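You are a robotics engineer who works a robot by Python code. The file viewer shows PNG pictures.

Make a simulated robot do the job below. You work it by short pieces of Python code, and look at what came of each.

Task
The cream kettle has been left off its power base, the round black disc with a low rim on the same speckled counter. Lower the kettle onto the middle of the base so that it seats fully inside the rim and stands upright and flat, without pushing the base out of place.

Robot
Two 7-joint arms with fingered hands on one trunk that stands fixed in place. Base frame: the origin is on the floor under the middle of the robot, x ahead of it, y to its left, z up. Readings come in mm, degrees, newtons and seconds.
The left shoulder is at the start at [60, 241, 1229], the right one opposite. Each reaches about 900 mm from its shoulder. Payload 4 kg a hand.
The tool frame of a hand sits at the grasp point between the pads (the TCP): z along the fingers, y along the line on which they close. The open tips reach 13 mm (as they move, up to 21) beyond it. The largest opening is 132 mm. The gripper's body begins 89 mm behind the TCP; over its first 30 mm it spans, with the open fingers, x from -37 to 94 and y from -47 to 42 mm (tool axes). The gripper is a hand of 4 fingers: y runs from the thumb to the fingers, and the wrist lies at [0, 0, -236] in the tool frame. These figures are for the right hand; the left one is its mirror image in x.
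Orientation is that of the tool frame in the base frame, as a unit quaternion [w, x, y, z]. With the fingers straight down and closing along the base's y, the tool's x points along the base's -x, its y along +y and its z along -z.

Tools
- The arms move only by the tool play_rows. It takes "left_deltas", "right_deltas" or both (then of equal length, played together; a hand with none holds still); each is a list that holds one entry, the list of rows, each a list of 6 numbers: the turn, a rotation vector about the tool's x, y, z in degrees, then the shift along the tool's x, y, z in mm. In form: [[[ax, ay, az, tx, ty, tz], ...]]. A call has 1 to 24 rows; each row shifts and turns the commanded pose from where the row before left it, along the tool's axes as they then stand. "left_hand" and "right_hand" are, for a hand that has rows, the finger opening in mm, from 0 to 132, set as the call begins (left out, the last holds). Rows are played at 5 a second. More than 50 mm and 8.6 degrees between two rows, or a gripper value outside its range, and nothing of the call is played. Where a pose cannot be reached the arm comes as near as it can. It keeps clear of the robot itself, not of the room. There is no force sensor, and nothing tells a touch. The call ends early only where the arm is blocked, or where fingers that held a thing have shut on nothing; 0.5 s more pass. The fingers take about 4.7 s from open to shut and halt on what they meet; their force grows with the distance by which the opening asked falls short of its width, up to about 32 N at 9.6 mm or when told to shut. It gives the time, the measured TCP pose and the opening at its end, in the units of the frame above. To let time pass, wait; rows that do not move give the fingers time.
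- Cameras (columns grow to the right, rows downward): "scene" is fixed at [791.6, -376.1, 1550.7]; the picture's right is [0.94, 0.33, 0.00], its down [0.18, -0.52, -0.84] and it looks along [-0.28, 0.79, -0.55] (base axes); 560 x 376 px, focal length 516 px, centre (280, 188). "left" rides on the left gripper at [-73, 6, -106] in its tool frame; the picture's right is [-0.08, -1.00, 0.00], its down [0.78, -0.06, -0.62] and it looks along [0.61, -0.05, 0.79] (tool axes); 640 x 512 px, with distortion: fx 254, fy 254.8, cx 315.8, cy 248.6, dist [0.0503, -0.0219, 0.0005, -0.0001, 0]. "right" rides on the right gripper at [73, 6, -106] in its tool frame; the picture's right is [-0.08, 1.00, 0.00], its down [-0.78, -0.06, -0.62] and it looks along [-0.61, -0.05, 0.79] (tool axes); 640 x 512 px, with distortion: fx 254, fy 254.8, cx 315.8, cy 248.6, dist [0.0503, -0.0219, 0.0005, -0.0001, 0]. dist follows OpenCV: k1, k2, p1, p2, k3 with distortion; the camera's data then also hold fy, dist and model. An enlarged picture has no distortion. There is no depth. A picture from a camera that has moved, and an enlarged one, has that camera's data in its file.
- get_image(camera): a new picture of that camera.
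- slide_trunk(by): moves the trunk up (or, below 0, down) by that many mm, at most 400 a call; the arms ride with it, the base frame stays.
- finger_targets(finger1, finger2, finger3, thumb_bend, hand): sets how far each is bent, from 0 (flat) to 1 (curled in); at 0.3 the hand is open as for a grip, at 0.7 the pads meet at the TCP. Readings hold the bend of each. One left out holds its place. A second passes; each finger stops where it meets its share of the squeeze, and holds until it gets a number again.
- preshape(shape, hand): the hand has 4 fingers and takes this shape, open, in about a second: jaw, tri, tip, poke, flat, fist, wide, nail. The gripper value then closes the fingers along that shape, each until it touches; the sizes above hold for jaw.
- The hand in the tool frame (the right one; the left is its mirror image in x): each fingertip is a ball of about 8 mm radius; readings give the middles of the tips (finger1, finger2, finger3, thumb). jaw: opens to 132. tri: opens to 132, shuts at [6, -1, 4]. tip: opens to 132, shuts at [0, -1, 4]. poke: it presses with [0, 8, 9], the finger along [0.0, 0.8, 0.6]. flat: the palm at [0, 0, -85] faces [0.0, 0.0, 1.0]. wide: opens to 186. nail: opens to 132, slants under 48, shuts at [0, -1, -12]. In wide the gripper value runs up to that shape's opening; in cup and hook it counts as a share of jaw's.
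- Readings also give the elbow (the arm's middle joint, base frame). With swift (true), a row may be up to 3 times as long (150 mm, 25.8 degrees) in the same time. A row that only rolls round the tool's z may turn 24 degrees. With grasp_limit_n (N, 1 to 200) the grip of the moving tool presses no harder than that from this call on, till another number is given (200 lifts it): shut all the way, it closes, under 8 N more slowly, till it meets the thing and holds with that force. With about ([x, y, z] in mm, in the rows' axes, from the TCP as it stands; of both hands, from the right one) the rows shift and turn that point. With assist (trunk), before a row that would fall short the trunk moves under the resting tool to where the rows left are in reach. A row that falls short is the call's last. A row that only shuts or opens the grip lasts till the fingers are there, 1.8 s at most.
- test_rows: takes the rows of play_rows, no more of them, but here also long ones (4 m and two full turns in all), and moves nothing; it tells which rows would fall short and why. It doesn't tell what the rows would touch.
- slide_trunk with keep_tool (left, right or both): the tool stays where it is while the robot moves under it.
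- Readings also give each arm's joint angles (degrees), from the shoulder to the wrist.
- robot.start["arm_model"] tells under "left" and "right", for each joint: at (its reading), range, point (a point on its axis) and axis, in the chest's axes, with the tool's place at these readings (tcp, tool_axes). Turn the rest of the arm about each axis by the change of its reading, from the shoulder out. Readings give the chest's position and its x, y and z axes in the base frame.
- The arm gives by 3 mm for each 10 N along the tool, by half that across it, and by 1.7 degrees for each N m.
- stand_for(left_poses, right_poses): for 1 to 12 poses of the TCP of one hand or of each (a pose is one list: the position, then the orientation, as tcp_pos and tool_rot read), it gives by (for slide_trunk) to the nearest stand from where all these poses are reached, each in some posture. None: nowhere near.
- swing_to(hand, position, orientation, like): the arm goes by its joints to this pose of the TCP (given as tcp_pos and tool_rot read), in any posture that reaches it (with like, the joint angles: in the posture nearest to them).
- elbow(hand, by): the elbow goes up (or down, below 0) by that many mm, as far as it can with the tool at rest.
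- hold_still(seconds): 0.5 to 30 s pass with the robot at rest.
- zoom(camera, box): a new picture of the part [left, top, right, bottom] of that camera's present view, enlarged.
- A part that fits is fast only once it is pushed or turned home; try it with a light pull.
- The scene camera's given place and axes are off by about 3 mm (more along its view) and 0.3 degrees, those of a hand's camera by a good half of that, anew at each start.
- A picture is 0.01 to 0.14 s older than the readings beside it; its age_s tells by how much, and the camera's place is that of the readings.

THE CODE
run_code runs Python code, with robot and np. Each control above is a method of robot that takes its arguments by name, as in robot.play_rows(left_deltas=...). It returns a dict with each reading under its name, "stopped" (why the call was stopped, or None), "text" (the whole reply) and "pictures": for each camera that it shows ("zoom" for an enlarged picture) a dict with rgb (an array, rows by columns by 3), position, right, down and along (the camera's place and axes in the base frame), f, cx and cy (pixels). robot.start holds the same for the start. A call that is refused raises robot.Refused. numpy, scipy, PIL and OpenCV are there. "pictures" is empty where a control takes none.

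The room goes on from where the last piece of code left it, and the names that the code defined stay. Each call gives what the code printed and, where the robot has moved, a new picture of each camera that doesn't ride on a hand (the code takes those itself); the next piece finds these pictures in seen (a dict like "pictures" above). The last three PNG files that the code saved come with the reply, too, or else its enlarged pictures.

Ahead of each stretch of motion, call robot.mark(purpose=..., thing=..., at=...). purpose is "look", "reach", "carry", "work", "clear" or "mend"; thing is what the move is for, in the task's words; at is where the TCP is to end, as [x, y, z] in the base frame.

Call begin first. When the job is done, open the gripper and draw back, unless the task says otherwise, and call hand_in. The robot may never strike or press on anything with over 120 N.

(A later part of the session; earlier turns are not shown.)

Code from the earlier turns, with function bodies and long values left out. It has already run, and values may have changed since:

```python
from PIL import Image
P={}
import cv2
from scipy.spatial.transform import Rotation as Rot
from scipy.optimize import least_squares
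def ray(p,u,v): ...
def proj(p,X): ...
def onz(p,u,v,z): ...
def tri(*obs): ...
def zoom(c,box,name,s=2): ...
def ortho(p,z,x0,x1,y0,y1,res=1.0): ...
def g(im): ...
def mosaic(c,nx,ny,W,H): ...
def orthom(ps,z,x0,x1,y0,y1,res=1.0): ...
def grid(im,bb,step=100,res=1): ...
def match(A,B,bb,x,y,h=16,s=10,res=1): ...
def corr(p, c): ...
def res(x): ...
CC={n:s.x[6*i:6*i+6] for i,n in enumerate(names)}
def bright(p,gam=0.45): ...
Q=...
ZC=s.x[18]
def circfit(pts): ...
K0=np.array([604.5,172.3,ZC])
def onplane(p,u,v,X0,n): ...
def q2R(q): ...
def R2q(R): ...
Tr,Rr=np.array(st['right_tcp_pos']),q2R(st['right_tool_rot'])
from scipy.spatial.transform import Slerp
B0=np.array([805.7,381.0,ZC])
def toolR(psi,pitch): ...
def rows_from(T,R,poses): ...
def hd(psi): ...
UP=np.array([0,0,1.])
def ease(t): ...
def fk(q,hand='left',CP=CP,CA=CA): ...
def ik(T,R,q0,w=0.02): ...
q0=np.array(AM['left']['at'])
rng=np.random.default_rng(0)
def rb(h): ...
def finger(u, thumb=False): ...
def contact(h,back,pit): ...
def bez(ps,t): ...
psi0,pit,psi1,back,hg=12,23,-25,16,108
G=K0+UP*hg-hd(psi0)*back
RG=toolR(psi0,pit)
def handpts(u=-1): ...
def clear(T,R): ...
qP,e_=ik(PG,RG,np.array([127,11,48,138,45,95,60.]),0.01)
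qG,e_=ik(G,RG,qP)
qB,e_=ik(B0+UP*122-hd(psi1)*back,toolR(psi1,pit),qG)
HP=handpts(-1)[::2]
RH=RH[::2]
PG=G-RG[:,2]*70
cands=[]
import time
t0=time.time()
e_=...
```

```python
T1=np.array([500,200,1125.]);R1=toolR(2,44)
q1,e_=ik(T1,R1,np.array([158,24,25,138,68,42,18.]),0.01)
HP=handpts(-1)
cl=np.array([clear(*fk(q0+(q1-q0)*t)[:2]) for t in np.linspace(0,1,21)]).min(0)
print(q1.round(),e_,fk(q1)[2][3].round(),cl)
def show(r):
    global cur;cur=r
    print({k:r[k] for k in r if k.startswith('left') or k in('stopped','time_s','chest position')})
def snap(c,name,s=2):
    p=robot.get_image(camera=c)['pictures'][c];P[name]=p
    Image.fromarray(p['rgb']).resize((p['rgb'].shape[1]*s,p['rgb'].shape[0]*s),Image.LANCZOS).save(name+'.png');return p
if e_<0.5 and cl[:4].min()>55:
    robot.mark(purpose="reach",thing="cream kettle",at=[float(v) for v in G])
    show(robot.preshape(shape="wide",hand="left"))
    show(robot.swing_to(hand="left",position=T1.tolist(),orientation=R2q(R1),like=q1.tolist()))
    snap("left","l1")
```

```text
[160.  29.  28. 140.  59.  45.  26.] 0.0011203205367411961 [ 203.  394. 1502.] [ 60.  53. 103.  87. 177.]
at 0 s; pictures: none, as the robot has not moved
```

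```python
robot.mark(purpose="reach",thing="cream kettle",at=[float(v) for v in G])
show(robot.preshape(shape="wide",hand="left"))
show(robot.swing_to(hand="left",position=T1.tolist(),orientation=R2q(R1),like=q1.tolist()))
snap("left","l1");
```

```text
{'stopped': None, 'time_s': 0.9, 'left_tcp_pos': [429.3, 322.0, 1221.5], 'left_tool_rot': [0.0, 0.0, 1.0, 0.0], 'left_grip_width': 184.2, 'left_shape': 'wide', 'left_bend': [0.04, 0.04, 0.04, 0.0], 'left_fingertips': [[-22.2, 100.2, -11.5], [-0.1, 100.1, -11.0], [22.9, 100.3, -10.6], [-0.5, -101.4, -15.1]], 'left_joint angles': [169.3, -13.5, -26.1, 107.2, 19.1, -67.8, 59.0], 'left_elbow': [165.4, 174.2, 1551.9], 'chest position': [39.5, 0.3, 1229.1]}
{'stopped': None, 'time_s': 3.7, 'left_tcp_pos': [499.7, 199.9, 1125.3], 'left_tool_rot': [0.389, -0.017, 0.921, 0.008], 'left_grip_width': 183.9, 'left_shape': 'wide', 'left_bend': [0.04, 0.04, 0.04, 0.0], 'left_fingertips': [[-22.2, 100.2, -11.5], [-0.1, 100.1, -11.0], [22.9, 100.3, -10.6], [-0.2, -103.3, -16.1]], 'left_joint angles': [159.7, 28.6, 27.6, 140.6, 58.9, 45.2, 25.7], 'left_elbow': [207.9, 391.8, 1502.0], 'chest position': [39.3, 0.4, 1229.3]}
at 4 s; pictures: scene, l1.png
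```

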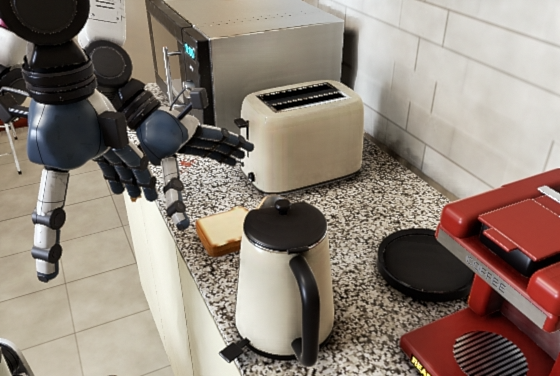

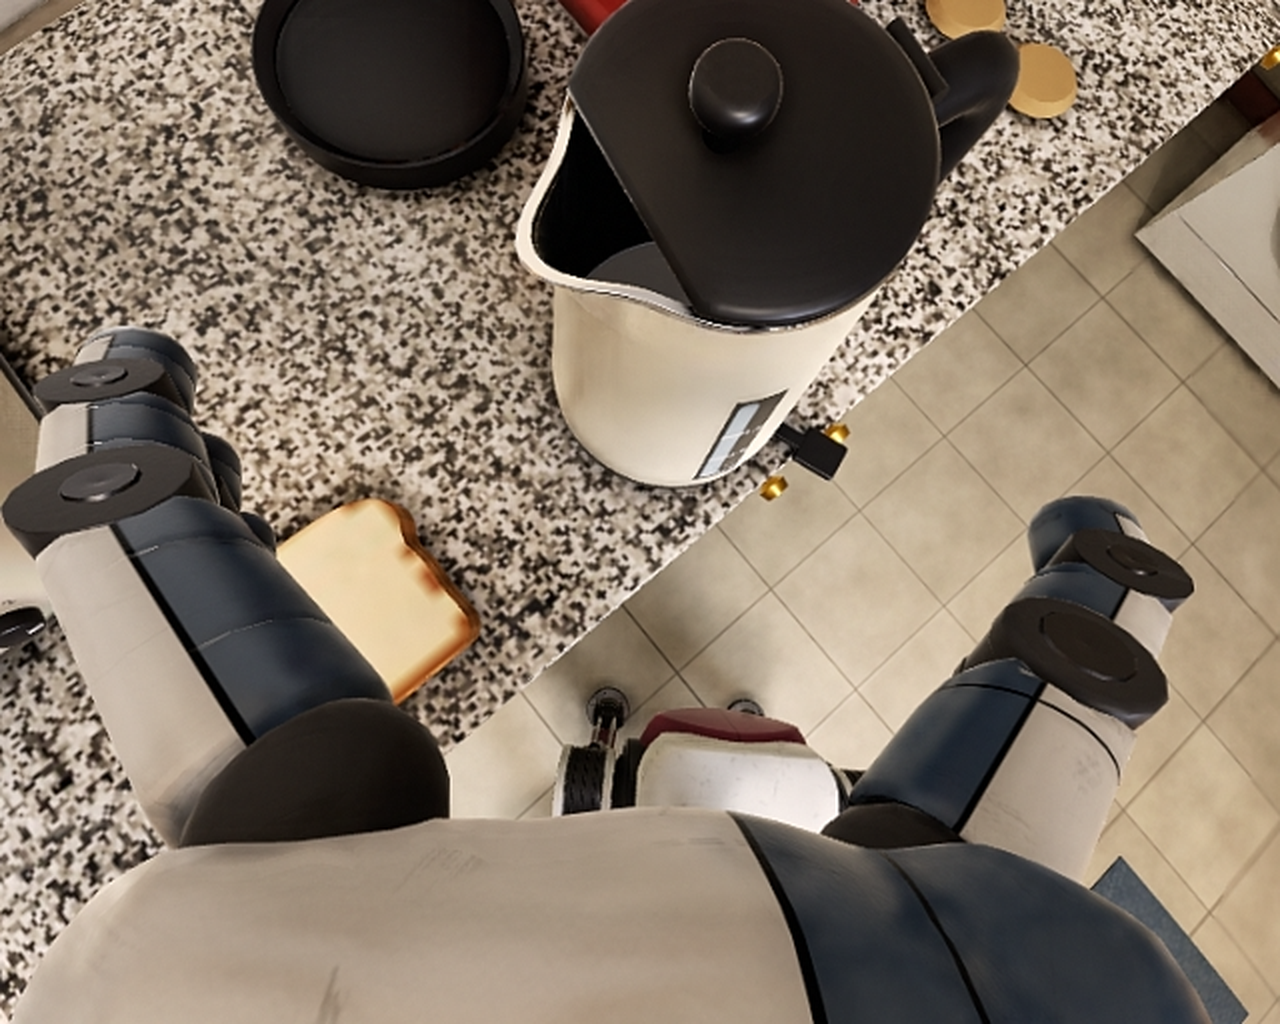

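```python
L1=mosaic("left",3,3,640,512)
zoom("left",[240,0,560,256],"l1k");zoom("left",[115,0,275,128],"l1b")
def circ(C,r,R=np.eye(3),n=90):
    a=np.linspace(0,2*np.pi,n);return C+np.c_[r*np.cos(a),r*np.sin(a),0*a]@R.T
def overlay(p,curves,name,gam=0.6):
    im=bright(p,gam).copy()
    for X in curves:
        for u,v in proj(p,X):
            if 0<=u<im.shape[1] and 0<=v<im.shape[0]: cv2.circle(im,(int(u),int(v)),2,(0,255,0),-1)
    Image.fromarray(im).save(name+'.png')
def kcurves(K,R=np.eye(3)): return [circ(K,76,R),circ(K+R[:,2]*14,77,R),circ(K+R[:,2]*191,59.2,R)]
bcurves=[circ(B0,89),circ(B0+UP*22,89.7),circ(B0+UP*16,78.8)]
overlay(corr(P['l1k'],CC['left']),kcurves(K0),'o1');overlay(corr(P['l1b'],CC['left']),bcurves,'o2')
T0,R0=T1,R1
sl=Slerp([0,1],Rot.from_matrix([R0,RG]))
c1=G-RG[:,2]*75
ts=np.linspace(0,1,11)[1:]
app=[(bez([T0,c1+[-8,8,5],c1+[5,0,-12],G],t),sl(min(1,ease(min(1,t*1.05)))).as_matrix()) for t in ts]
q=np.array(cur['left_joint angles'])
for T,R in app:
    q,e_=ik(T,R,q);print(T.round(),clear(T,R),q.round(),round(e_,1))
poses=app+[(G+UP*45,RG)]
for t in np.linspace(0,1,7)[1:]:
    ps=psi0+(psi1-psi0)*t
    poses.append((K0+(B0-K0)*t+UP*153-hd(ps)*back,toolR(ps,pit)))
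poses.append((poses[-1][0]-UP*31,poses[-1][1]))
print(robot.test_rows(left_deltas=[rows_from(T0,R0,poses)])['text'])
```

```text
[ 504.  190. 1107.] [ 77.  80. 184.  97. 182.] [154.  27.  30. 140.  54.  49.  31.] 0.0
[ 508.  181. 1091.] [ 77.  69. 193.  85. 166.] [149.  25.  32. 140.  49.  54.  37.] 0.0
[ 513.  174. 1077.] [ 76.  63. 201.  78. 152.] [145.  23.  33. 140.  44.  59.  43.] 0.0
[ 519.  169. 1066.] [ 73.  60. 208.  76. 139.] [140.  20.  34. 140.  40.  65.  48.] 0.0
[ 526.  165. 1056.] [ 67.  58. 215.  78. 128.] [136.  17.  34. 138.  37.  71.  53.] 0.0
[ 534.  163. 1048.] [ 61.  58. 220.  83. 119.] [132.  15.  34. 137.  35.  76.  56.] 0.0
[ 545.  162. 1041.] [ 54.  56. 225.  90. 110.] [129.  13.  33. 135.  33.  79.  59.] 0.0
[ 557.  163. 1035.] [ 45.  54. 230.  87. 103.] [127.  11.  33. 132.  32.  81.  60.] 0.0
[ 572.  165. 1030.] [ 35.  51. 235.  84.  97.] [125.  11.  32. 129.  31.  81.  60.] 0.0
[ 589.  169. 1025.] [ 22.  48. 242.  79.  92.] [124.  11.  31. 126.  29.  79.  59.] 0.0
every row is in reach
left fingertips at the last pose, as now bent (base frame): [[833.0, 479.0, 1064.0], [825.0, 483.0, 1043.0], [816.0, 486.0, 1022.0], [734.0, 301.0, 1045.0]]
at 4 s; pictures: scene, l1b.png, o1.png, o2.png
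```

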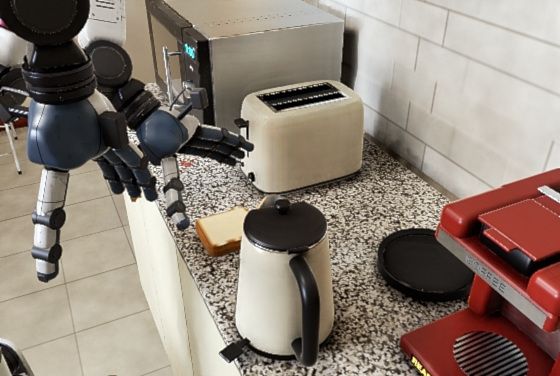

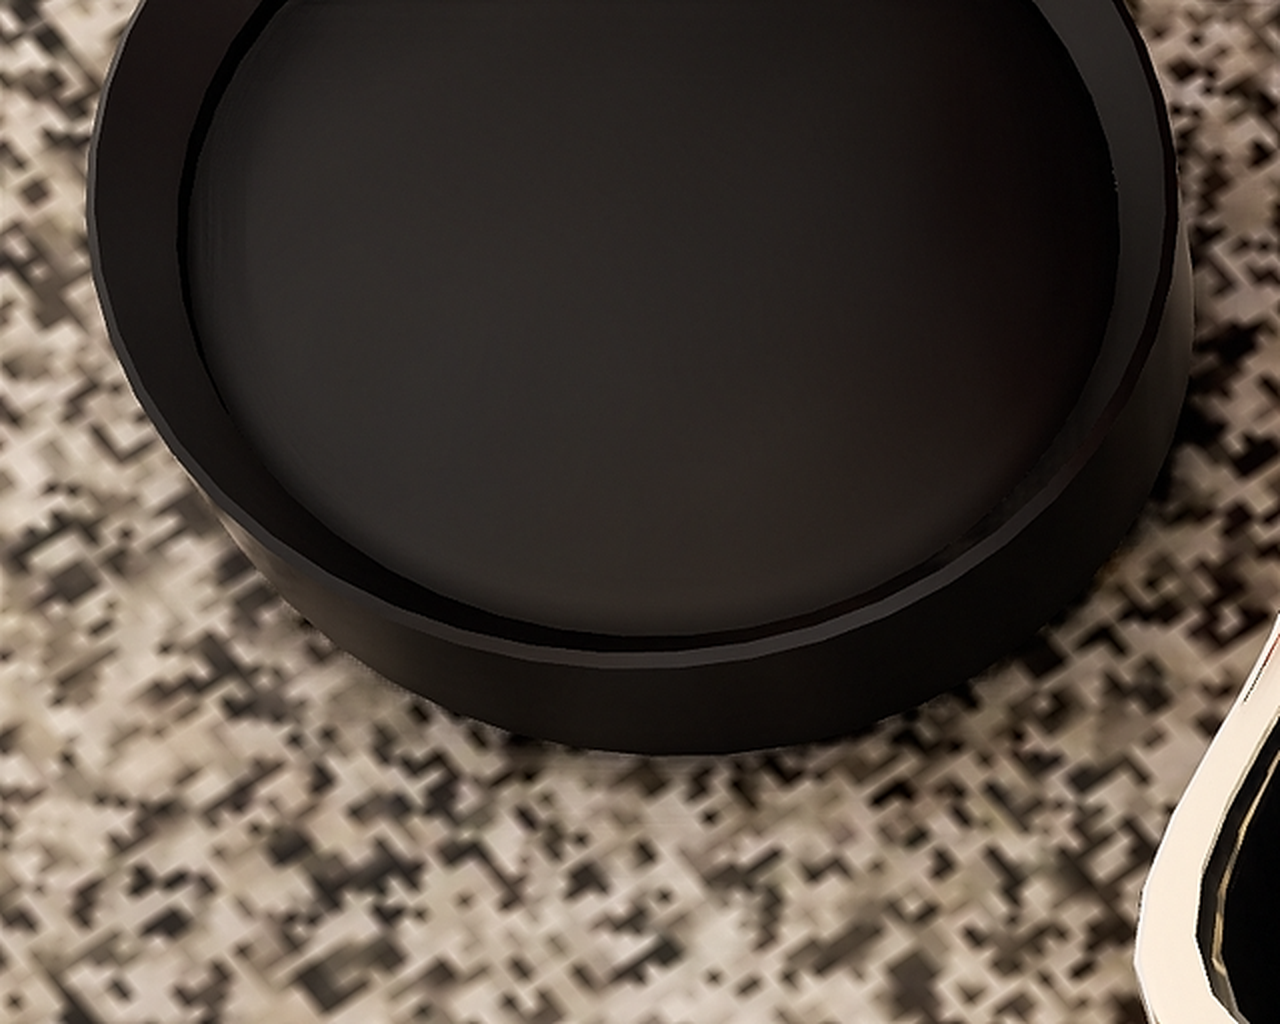

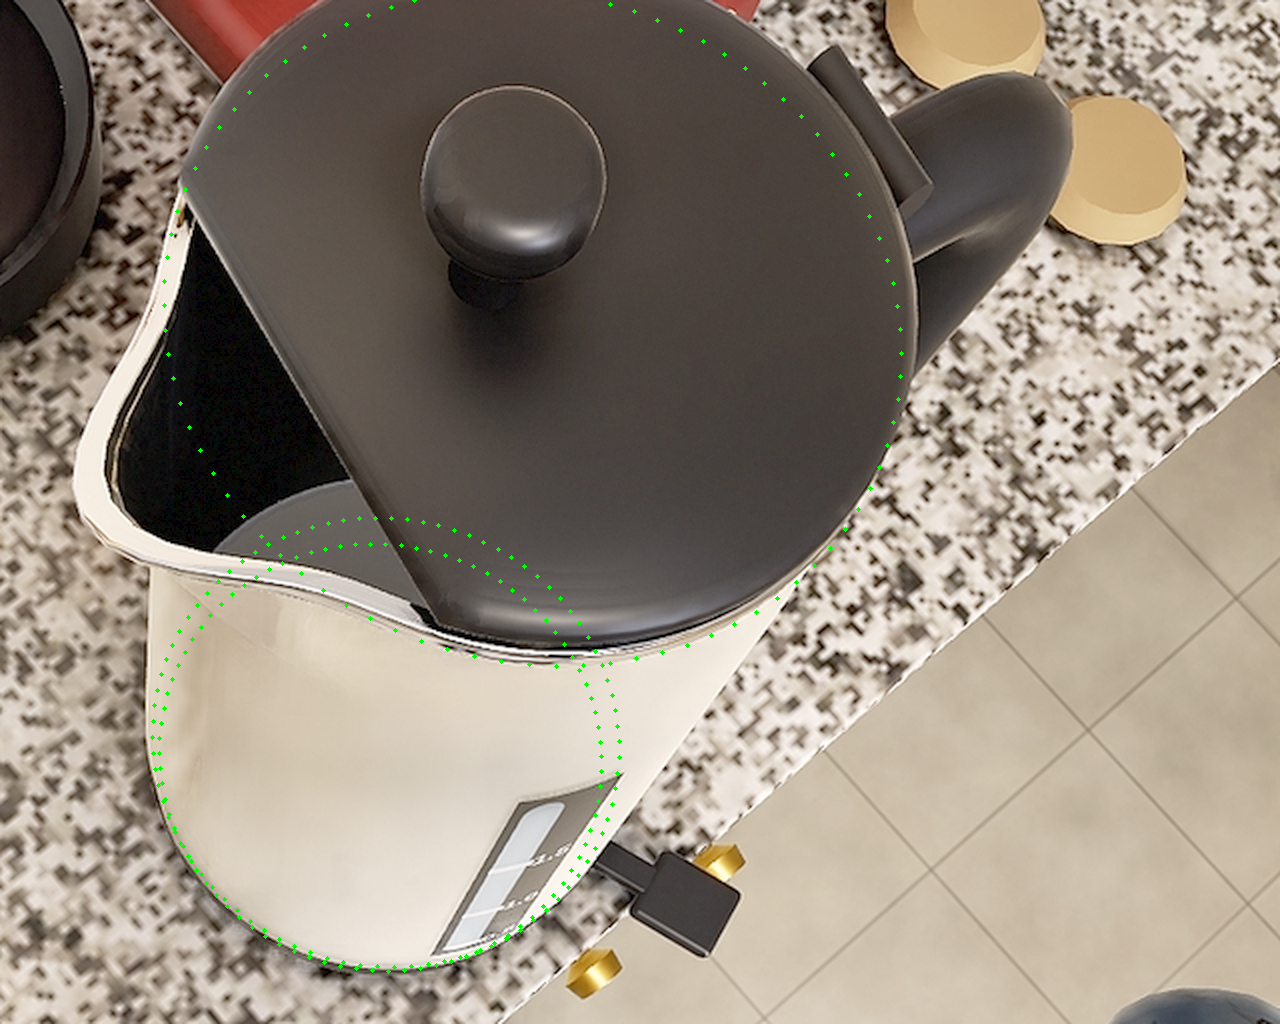

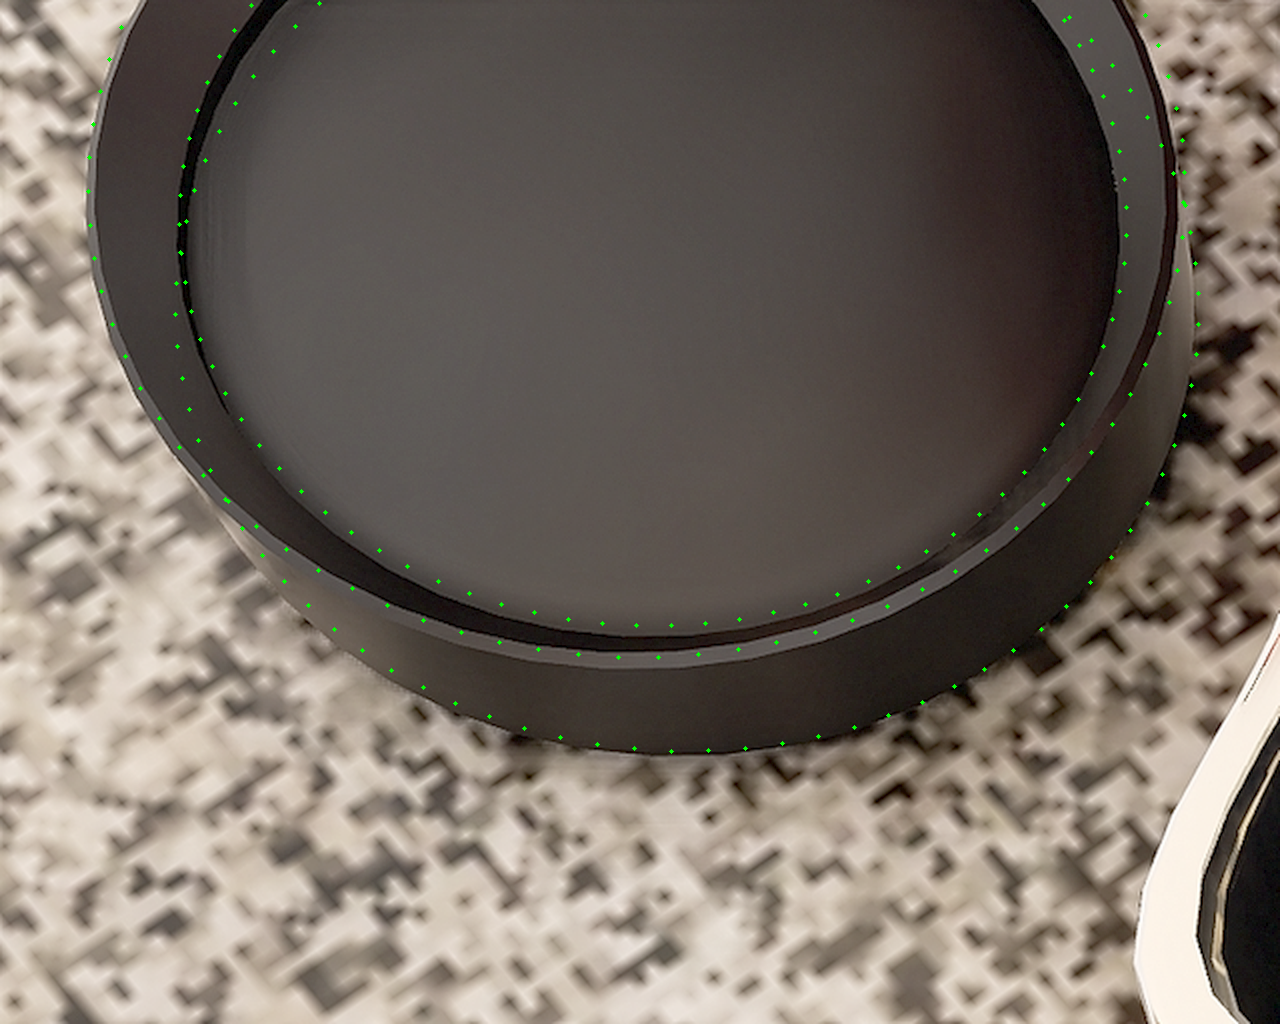

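```python
Tc,Rc=T1.copy(),R1.copy()
def go(poses,**kw):
    global Tc,Rc
    r=robot.play_rows(left_deltas=[rows_from(Tc,Rc,poses)],**kw);Tc,Rc=poses[-1];show(r)
    print('cmd',Tc.round(1),'err',(np.array(r['left_tcp_pos'])-Tc).round(1),Rot.from_matrix(q2R(r['left_tool_rot'])@Rc.T).as_rotvec(degrees=True).round(2))
    return r
go(app)
snap("left","l2");zoom("scene",[130,150,400,376],"s2");
```

```text
{'stopped': None, 'time_s': 6.2, 'left_tcp_pos': [589.3, 169.4, 1024.4], 'left_tool_rot': [0.549, -0.088, 0.829, 0.056], 'left_grip_width': 183.9, 'left_shape': 'wide', 'left_bend': [0.04, 0.04, 0.04, 0.0], 'left_fingertips': [[-22.2, 100.2, -11.5], [-0.1, 100.1, -11.0], [22.9, 100.3, -10.6], [-0.2, -103.3, -16.1]], 'left_joint angles': [124.3, 11.3, 30.7, 126.0, 29.2, 79.2, 59.8], 'left_elbow': [364.9, 295.1, 1385.9], "left joints allow a turn about the tool's z of": [70.0, -220.0], 'chest position': [39.8, 0.4, 1228.8]}
cmd [ 588.8  169.  1024.6] err [ 0.5  0.4 -0.2] [-0.21 -0.05 -0.02]
at 6 s; pictures: scene, l2.png, s2.png
```

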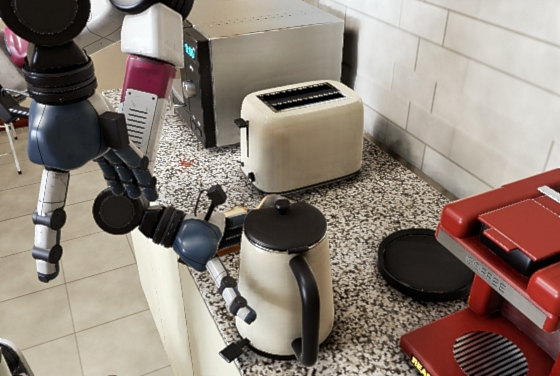

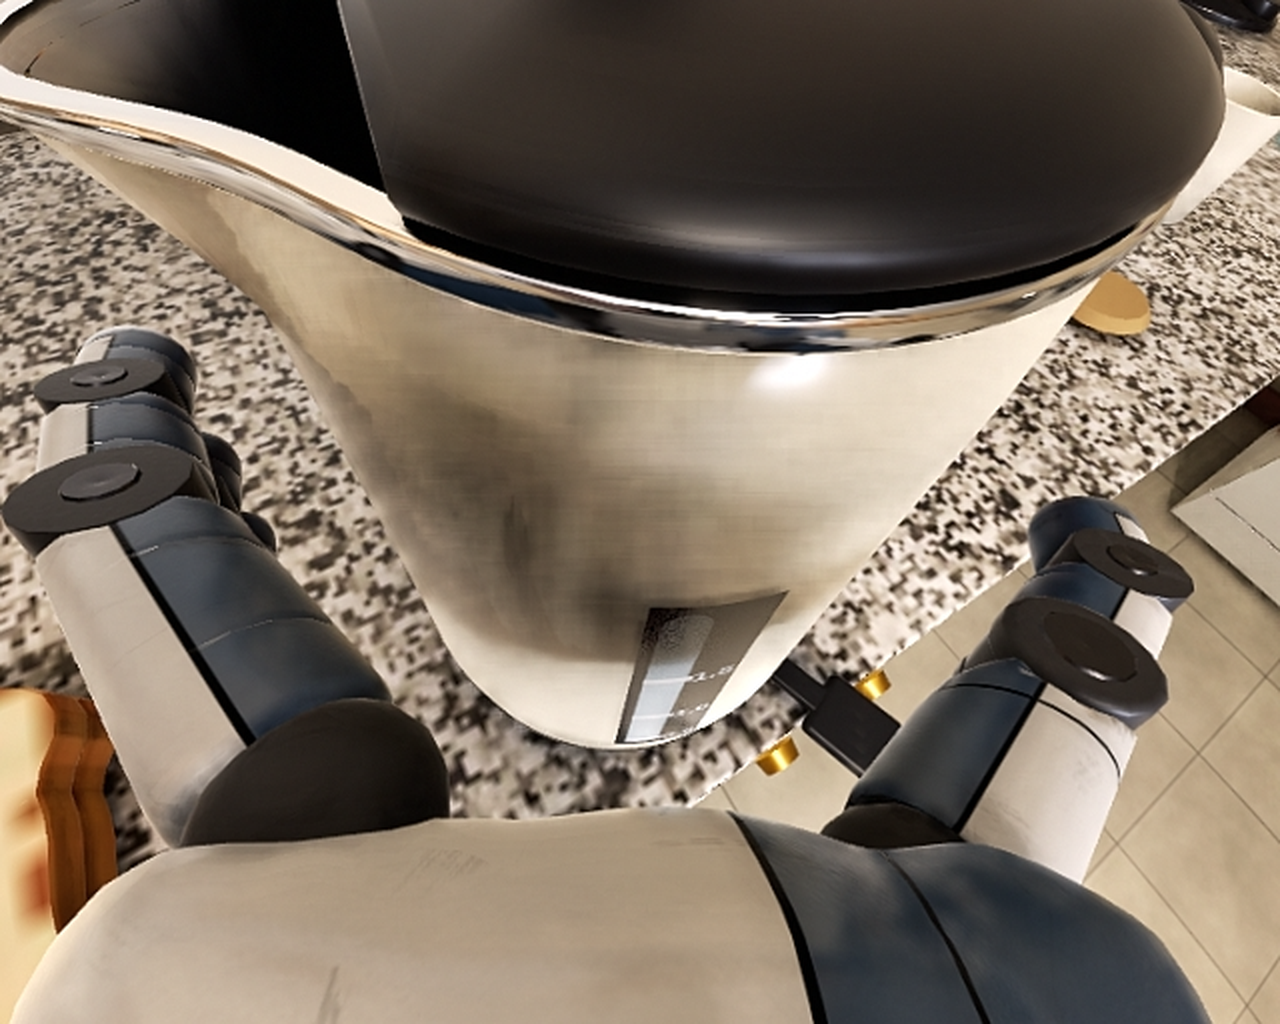

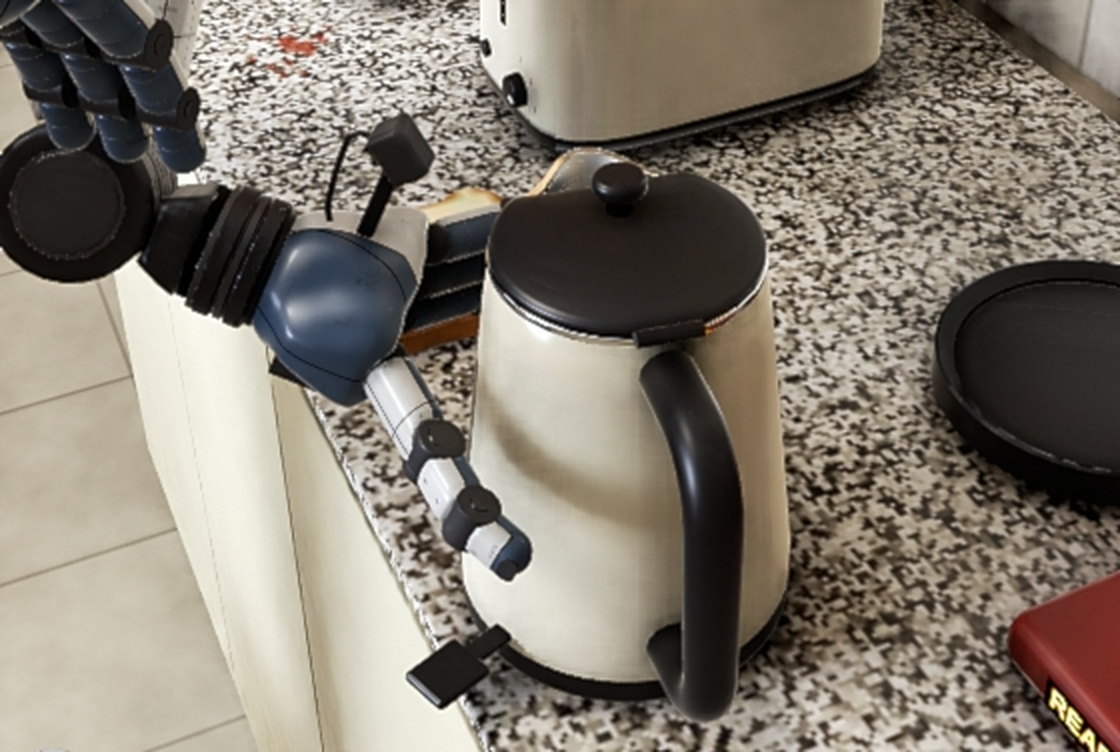

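```python
l2=corr(P['l2'],CC['left'])
print([( round((x-K0)@hd(125)),round(x[2]-ZC)) for x in [onplane(l2,u/2,v/2,K0,hd(35)) for u,v in[(50,150),(180,245),(265,310),(330,420)]]])
L2=mosaic("left",3,3,640,512)
zoom("left",[280,260,470,412],"g0")
go([(Tc,Rc)]*2,left_hand=0)
snap("left","l3");zoom("scene",[130,150,400,376],"s3");
```

```text
[(76, 182), (70, 169), (66, 158), (68, 131)]
{'stopped': None, 'time_s': 9.2, 'left_tcp_pos': [586.2, 170.3, 1026.3], 'left_tool_rot': [0.55, -0.086, 0.829, 0.054], 'left_grip_width': 127.1, 'left_shape': 'wide', 'left_bend': [0.33, 0.32, 0.32, 0.32], 'left_fingertips': [[-22.5, 69.6, 6.0], [-0.2, 69.2, 6.4], [23.2, 71.4, 5.7], [0.3, -68.9, 4.5]], 'left_joint angles': [124.4, 11.4, 30.6, 126.4, 28.8, 79.2, 59.9], 'left_elbow': [361.3, 294.0, 1387.1], "left joints allow a turn about the tool's z of": [70.0, -220.0], 'chest position': [39.2, 0.4, 1228.9]}
cmd [ 588.8  169.  1024.6] err [-2.6  1.3  1.7] [-0.26 -0.15 -0.35]
at 9 s; pictures: scene, g0.png, l3.png, s3.png
```

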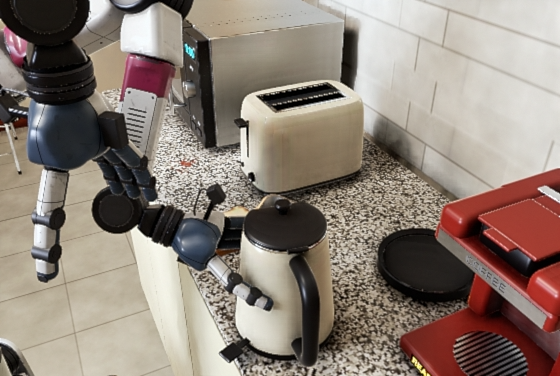

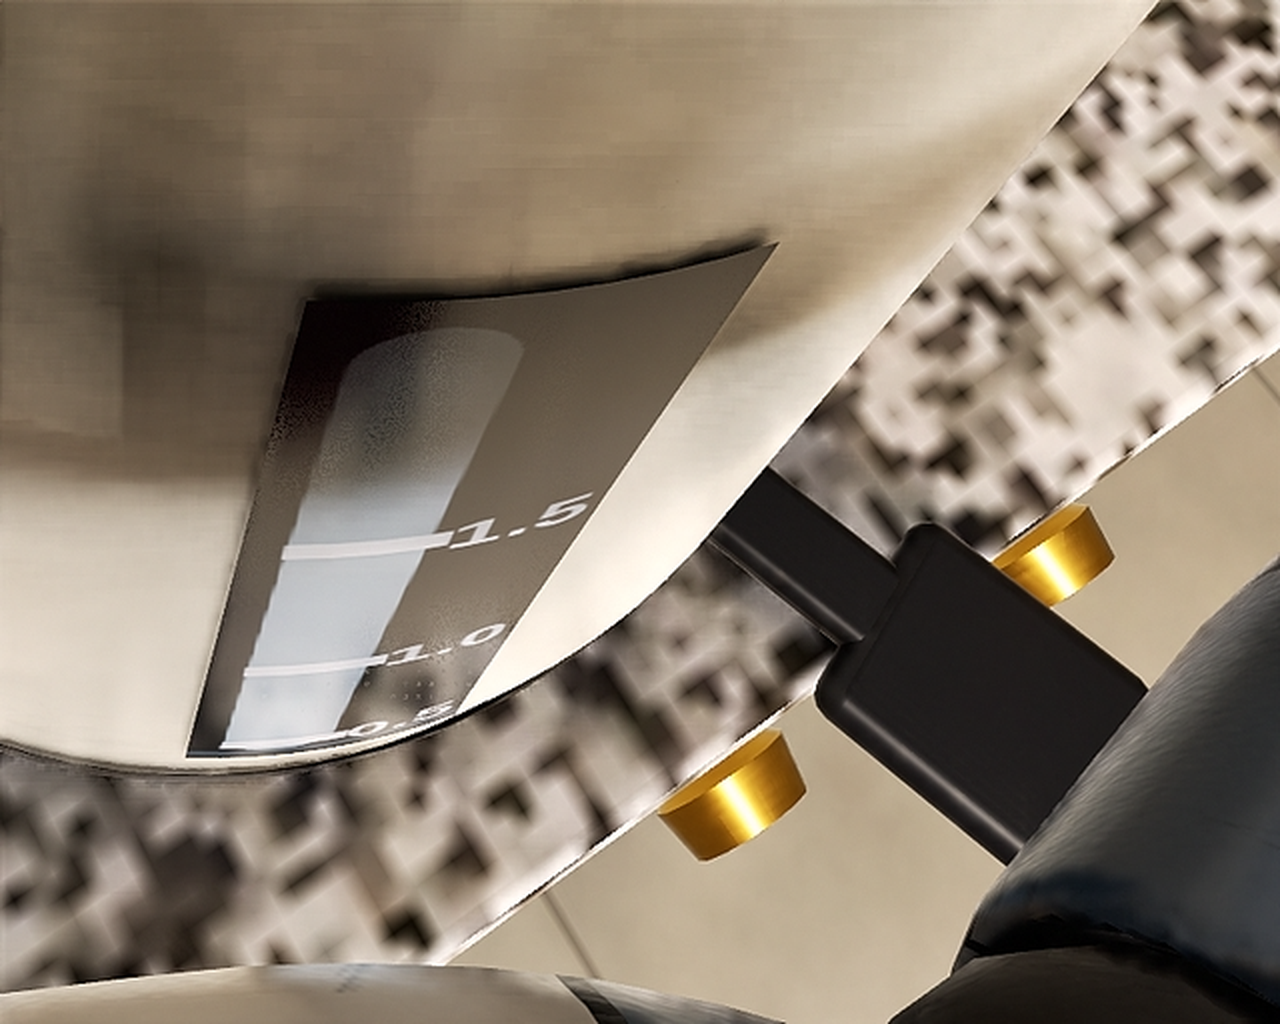

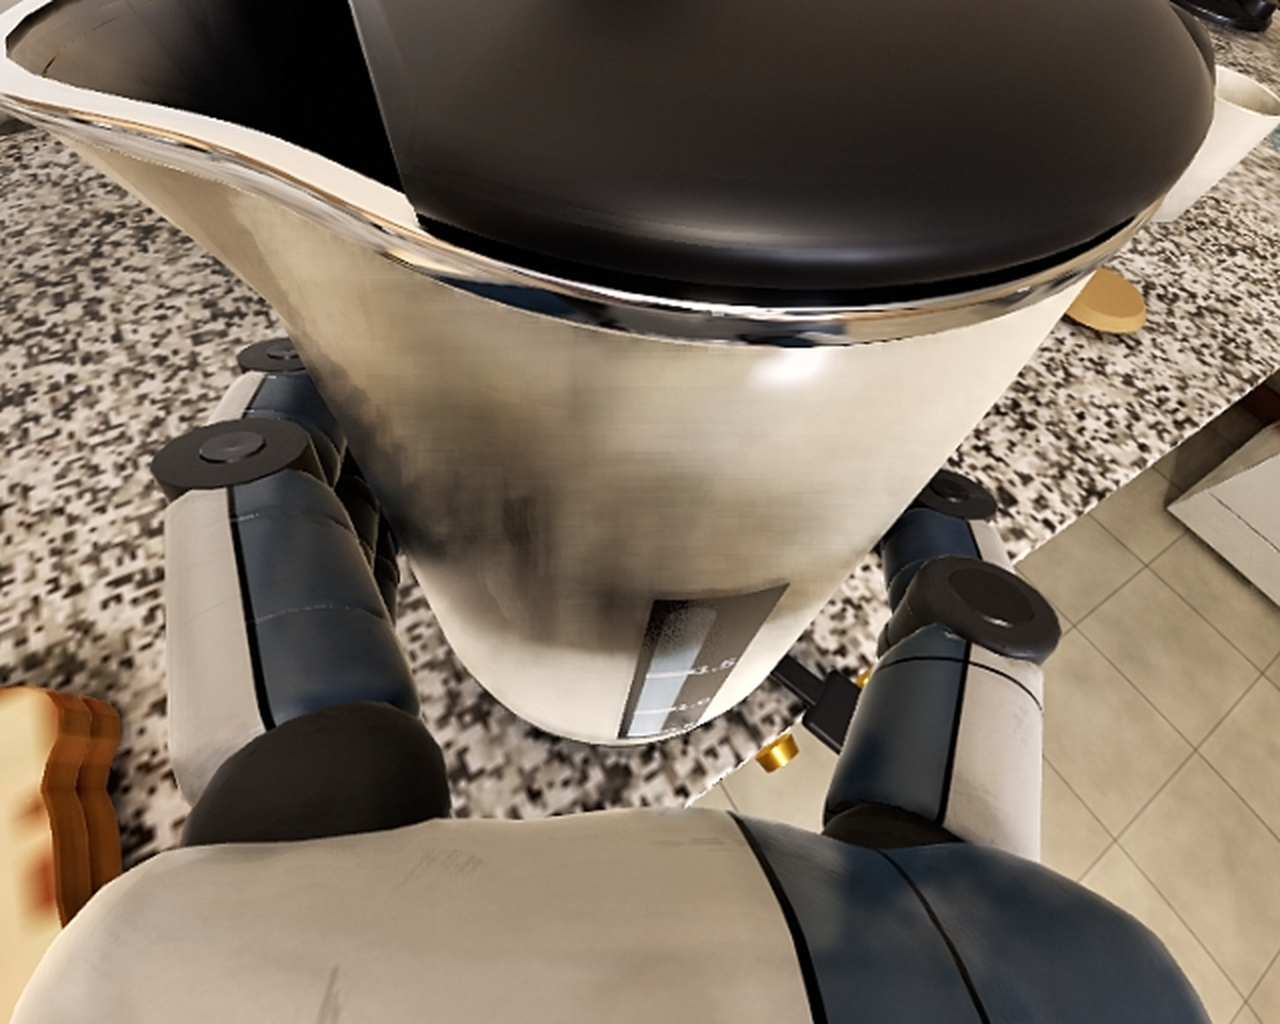

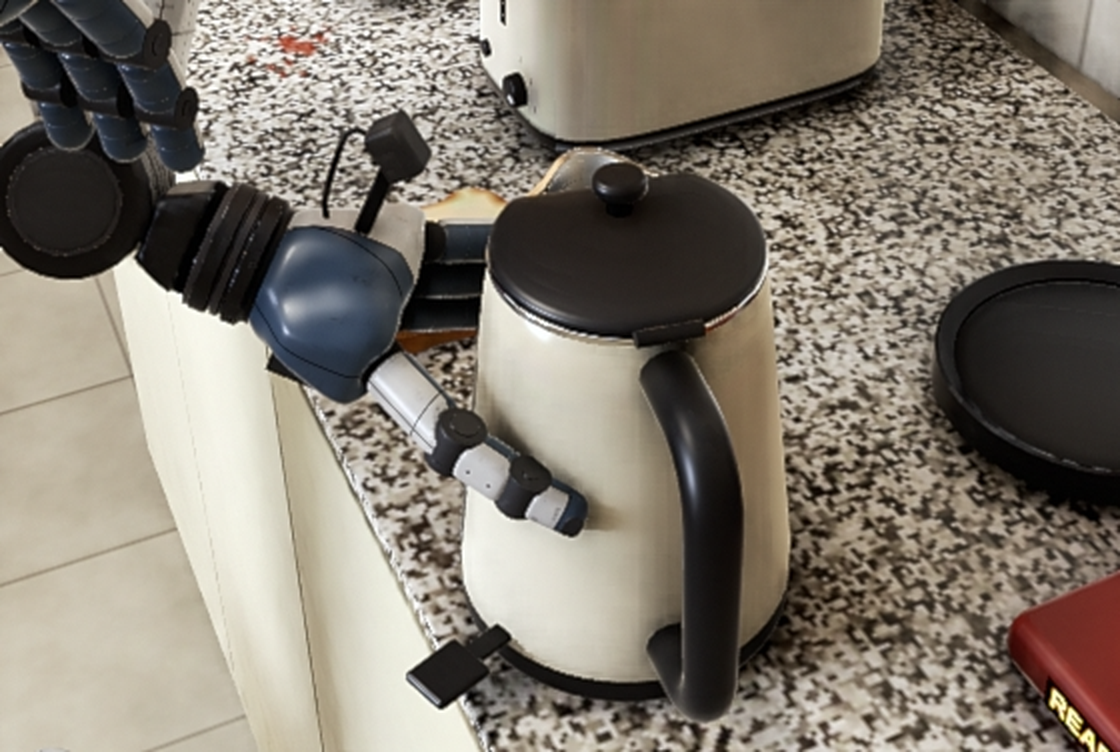

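```python
Tg,Rg=np.array(cur['left_tcp_pos']),q2R(cur['left_tool_rot'])
zoom("left",[280,260,470,412],"g1");zoom("scene",[205,270,355,376],"zk1g")
robot.mark(purpose="carry",thing="cream kettle",at=[float(v) for v in B0+UP*(hg+14)-hd(psi1)*19])
go([(G+UP*d,RG) for d in (3,8,15,23,30)])
snap("left","l4");zoom("scene",[130,150,400,376],"s4");zoom("right",[350,130,550,290],"r4");
```

```text
{'stopped': None, 'time_s': 10.7, 'left_tcp_pos': [589.8, 168.5, 1055.8], 'left_tool_rot': [0.547, -0.087, 0.83, 0.058], 'left_grip_width': 124.0, 'left_shape': 'wide', 'left_bend': [0.35, 0.34, 0.33, 0.33], 'left_fingertips': [[-22.8, 66.4, 6.9], [-0.2, 67.9, 6.8], [23.4, 68.6, 6.8], [-1.0, -64.8, 5.9]], 'left_joint angles': [129.2, 12.6, 32.2, 127.6, 32.5, 76.9, 56.8], 'left_elbow': [347.5, 300.7, 1411.4], "left joints allow a turn about the tool's z of": [80.0, -220.0], 'chest position': [40.6, -0.2, 1228.3]}
cmd [ 588.8  169.  1054.6] err [ 1.  -0.5  1.2] [0.02 0.23 0.01]
at 11 s; pictures: scene, l4.png, s4.png, r4.png
```

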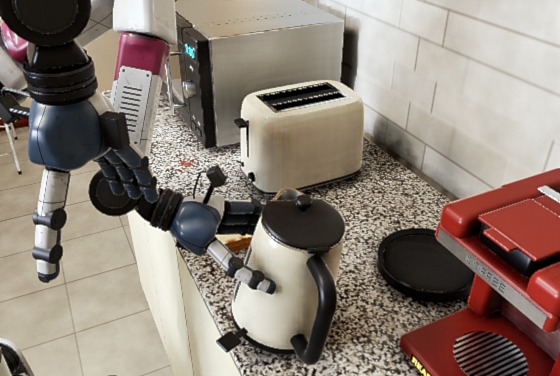

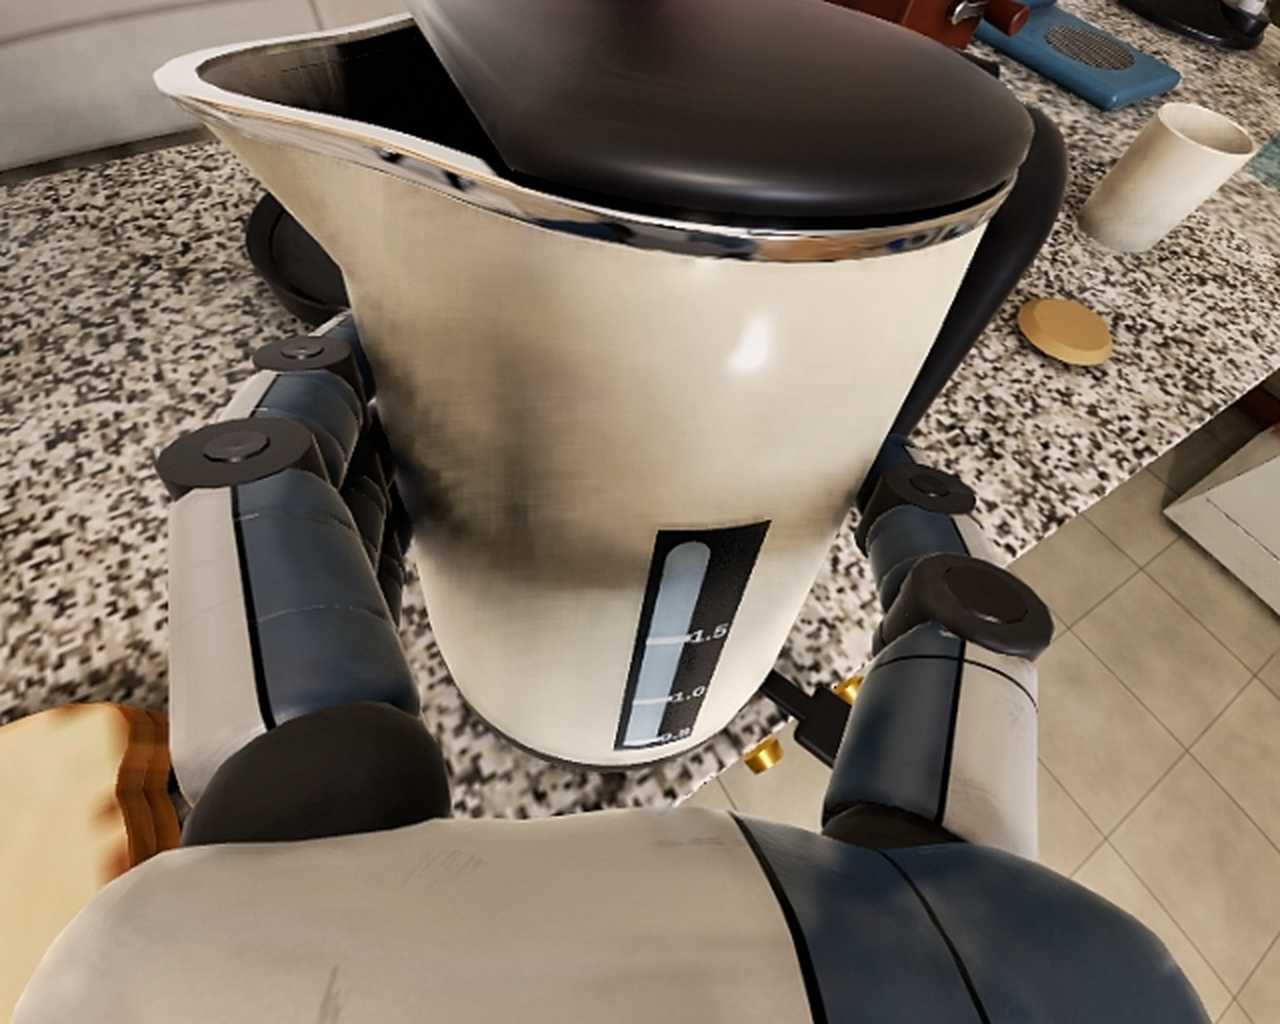

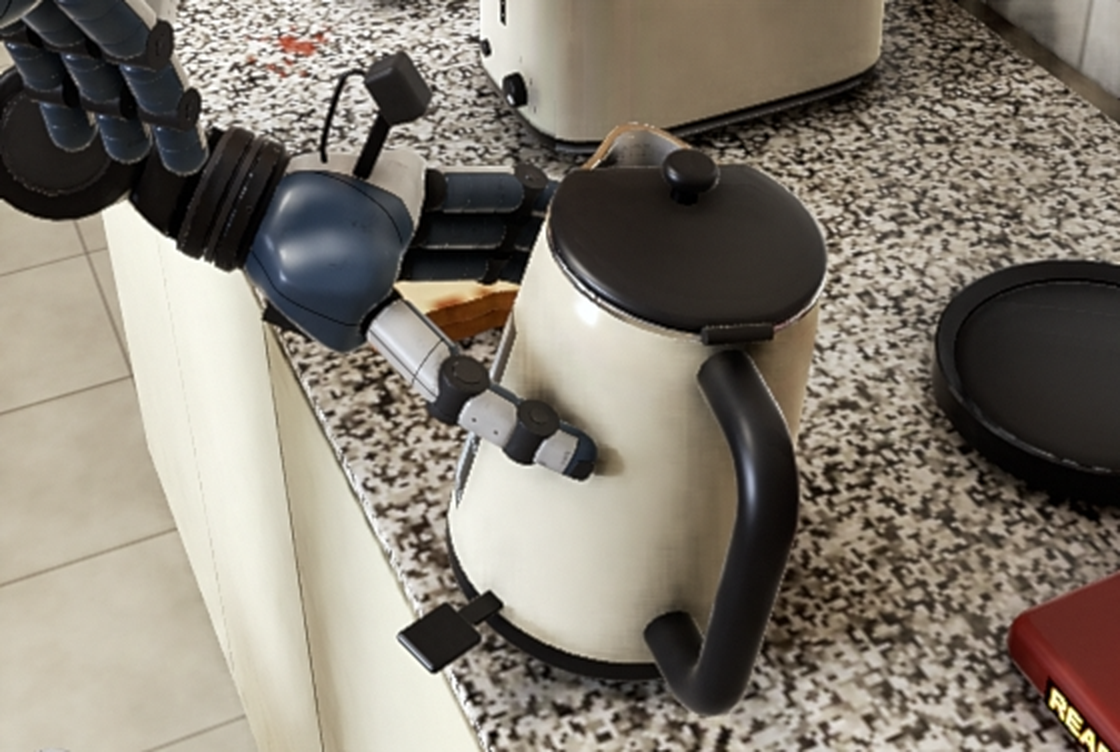

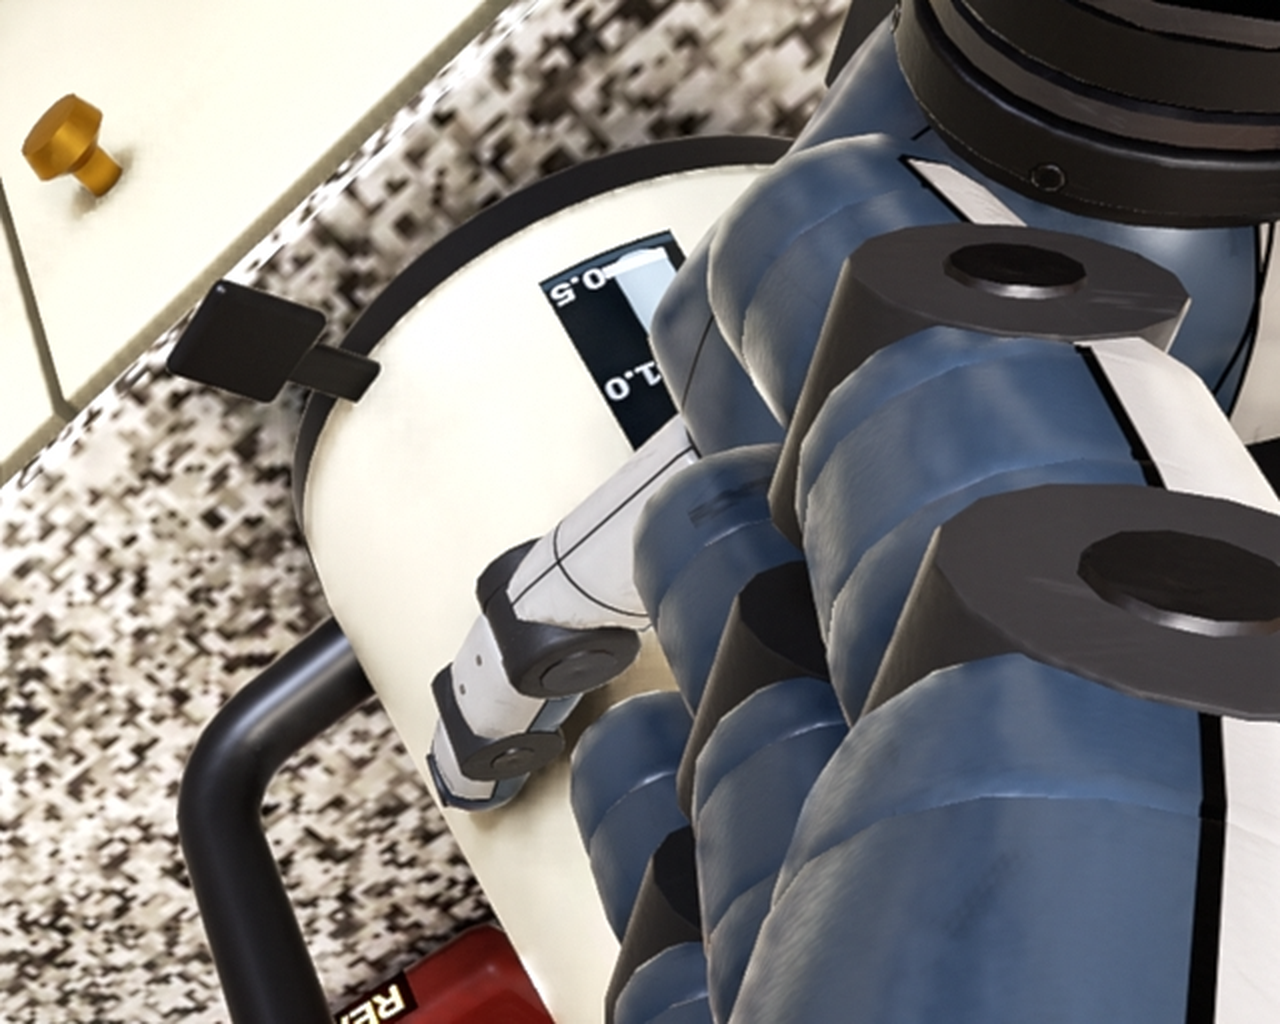

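```python
def C_(k,c): return corr(P[k],CC[c])
KP={}
def addkp(n,*obs):
    X,e_=tri(*obs);KP[n]=X-K0;print(n,(X-K0).round(1),round(np.hypot(*(X-K0)[:2]),1),e_)
addkp('gTL',(C_('g0','left'),305,298),(C_('l1k','left'),519,803))
addkp('gTR',(C_('g0','left'),778,243),(C_('l1k','left'),623,773),(Q['zk2'],386,502))
addkp('gBL',(C_('g0','left'),187,757),(C_('l1k','left'),431,955),(Q['zr2'],100,856))
addkp('gBR',(C_('g0','left'),462,708),(Q['zr'],284,82))
addkp('hA',(C_('l1k','left'),917,203),(Q['zk2'],718,471))
addkp('hB',(C_('l1k','left'),820,58),(Q['zk2'],865,446))
addkp('knob',(C_('l1k','left'),514,183),(Q['zk2'],686,141))
addkp('lidc',(C_('l1k','left'),440,625),(C_('l2','left'),404/2,222/2),(Q['zk2'],458,185))
addkp('lev1',(Q['zk1'],320,477),(Q['zr'],220,127))
addkp('lev2',(Q['zk1'],351,503),(Q['zr'],211,142))
def kpose(pts,circs,x0=None):
    def f(x):
        R=Rot.from_rotvec(x[3:],degrees=True).as_matrix();K=x[:3];r=[]
        for p,n,u,v in pts:
            o,d=ray(p,u,v);w=K+R@KP[n]-o;r+=list(w-d*(w@d))
        for p,h,rad,uvs in circs:
            Cn=circ(K+R[:,2]*h,rad,R,721)
            for u,v in uvs:
                o,d=ray(p,u,v);w=Cn-o;dd=np.linalg.norm(w-np.outer(w@d,d),axis=1);i=min(dd.argmin(),719)
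                nn=np.cross(d,Cn[i+1]-Cn[i]);r.append(w[i]@nn/np.linalg.norm(nn))
        return np.array(r)
    s=least_squares(f,np.r_[K0,0,0,0.] if x0 is None else x0,loss='soft_l1')
    R=Rot.from_rotvec(s.x[3:],degrees=True).as_matrix();K=s.x[:3]
    print('K',K.round(1),'rot',s.x[3:].round(1),'tilt',np.degrees(np.arccos(R[2,2])).round(2),'toward',np.degrees(np.arctan2(R[1,2],R[0,2])).round(),'rms',np.sqrt(np.mean(s.fun**2)).round(2),'lowest over counter',(circ(K,76,R)[:,2].min()-ZC).round(1))
    return K,R
l4,s4,r4=C_('l4','left'),C_('s4','scene'),C_('r4','right')
K4,RK4=kpose([(l4,'gTL',657/2,531/2),(l4,'gTR',771/2,520/2),(l4,'gBL',614/2,749/2),(r4,'gBR',540,283),(r4,'gBL',670,230),(s4,'hA',704,335),(s4,'hB',774,332),(s4,'knob',690,172),(s4,'lev1',489,591),(r4,'lev1',380,367)],[])
def tips_in_kettle(K,RK,r):
    T,R=np.array(r['left_tcp_pos']),q2R(r['left_tool_rot'])
    for t in r['left_fingertips']:
        w=RK.T@(T+R@np.array(t)-K);print('  ang',np.degrees(np.arctan2(w[1],w[0])).round(1),'h',w[2].round(1),'r-rb',(np.hypot(*w[:2])-rb(w[2])).round(1),'fwd',(w@hd(psi0)).round(1))
tips_in_kettle(K4,RK4,cur)
tips_in_kettle(K0,np.eye(3),{'left_tcp_pos':Tg,'left_tool_rot':R2q(Rg),'left_fingertips':[[-22.5, 69.6, 6.0], [-0.2, 69.2, 6.4], [23.2, 71.4, 5.7], [0.3, -68.9, 4.5]]})
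r=robot.get_image(camera='left');print(r['text']);print(np.abs(r['pictures']['left']['rgb'].astype(int)-P['l4']['rgb']).mean())
```

```text
gTL [-62.  -14.5 138.6] 63.7 [0.2, 0.2]
gTR [-56.5 -32.9 147. ] 65.4 [0.8, 0.5, 0.7]
gBL [-75.1 -16.7  35.2] 76.9 [0.8, 0.7, 0.2]
gBR [-64.7 -42.1  35.1] 77.2 [0.6, 0.6]
hA [ 23.2 -57.6 196.6] 62.1 [0.5, 0.5]
hB [ 47.  -41.3 196.6] 62.6 [0.2, 0.2]
knob [ -6.8  11.2 219. ] 13.1 [0.5, 0.5]
lidc [-56.7  12.1 194.7] 58.0 [0.4, 1.5, 1.3]
lev1 [-37.1 -67.5  23.1] 77.0 [0.1, 0.1]
lev2 [-28.4 -71.3  22.9] 76.7 [0.0, 0.0]
K [594.8 173.3 929.9] rot [-0.5 10.5  1.3] tilt 10.49 toward 3.0 rms 0.58 lowest over counter -0.4
  ang 114.6 h 141.7 r-rb 4.7 fwd -15.0
  ang 118.4 h 119.7 r-rb 4.7 fwd -20.1
  ang 122.3 h 96.7 r-rb 4.3 fwd -25.3
  ang -98.5 h 124.1 r-rb 3.0 fwd -24.1
  ang 104.9 h 127.8 r-rb 6.1 fwd -3.6
  ang 111.5 h 107.1 r-rb 4.5 fwd -11.9
  ang 118.5 h 85.8 r-rb 6.6 fwd -21.7
  ang -90.4 h 108.1 r-rb 1.2 fwd -14.7
taken
8.302459716796875
at 11 s; pictures: none, as the robot has not moved
```

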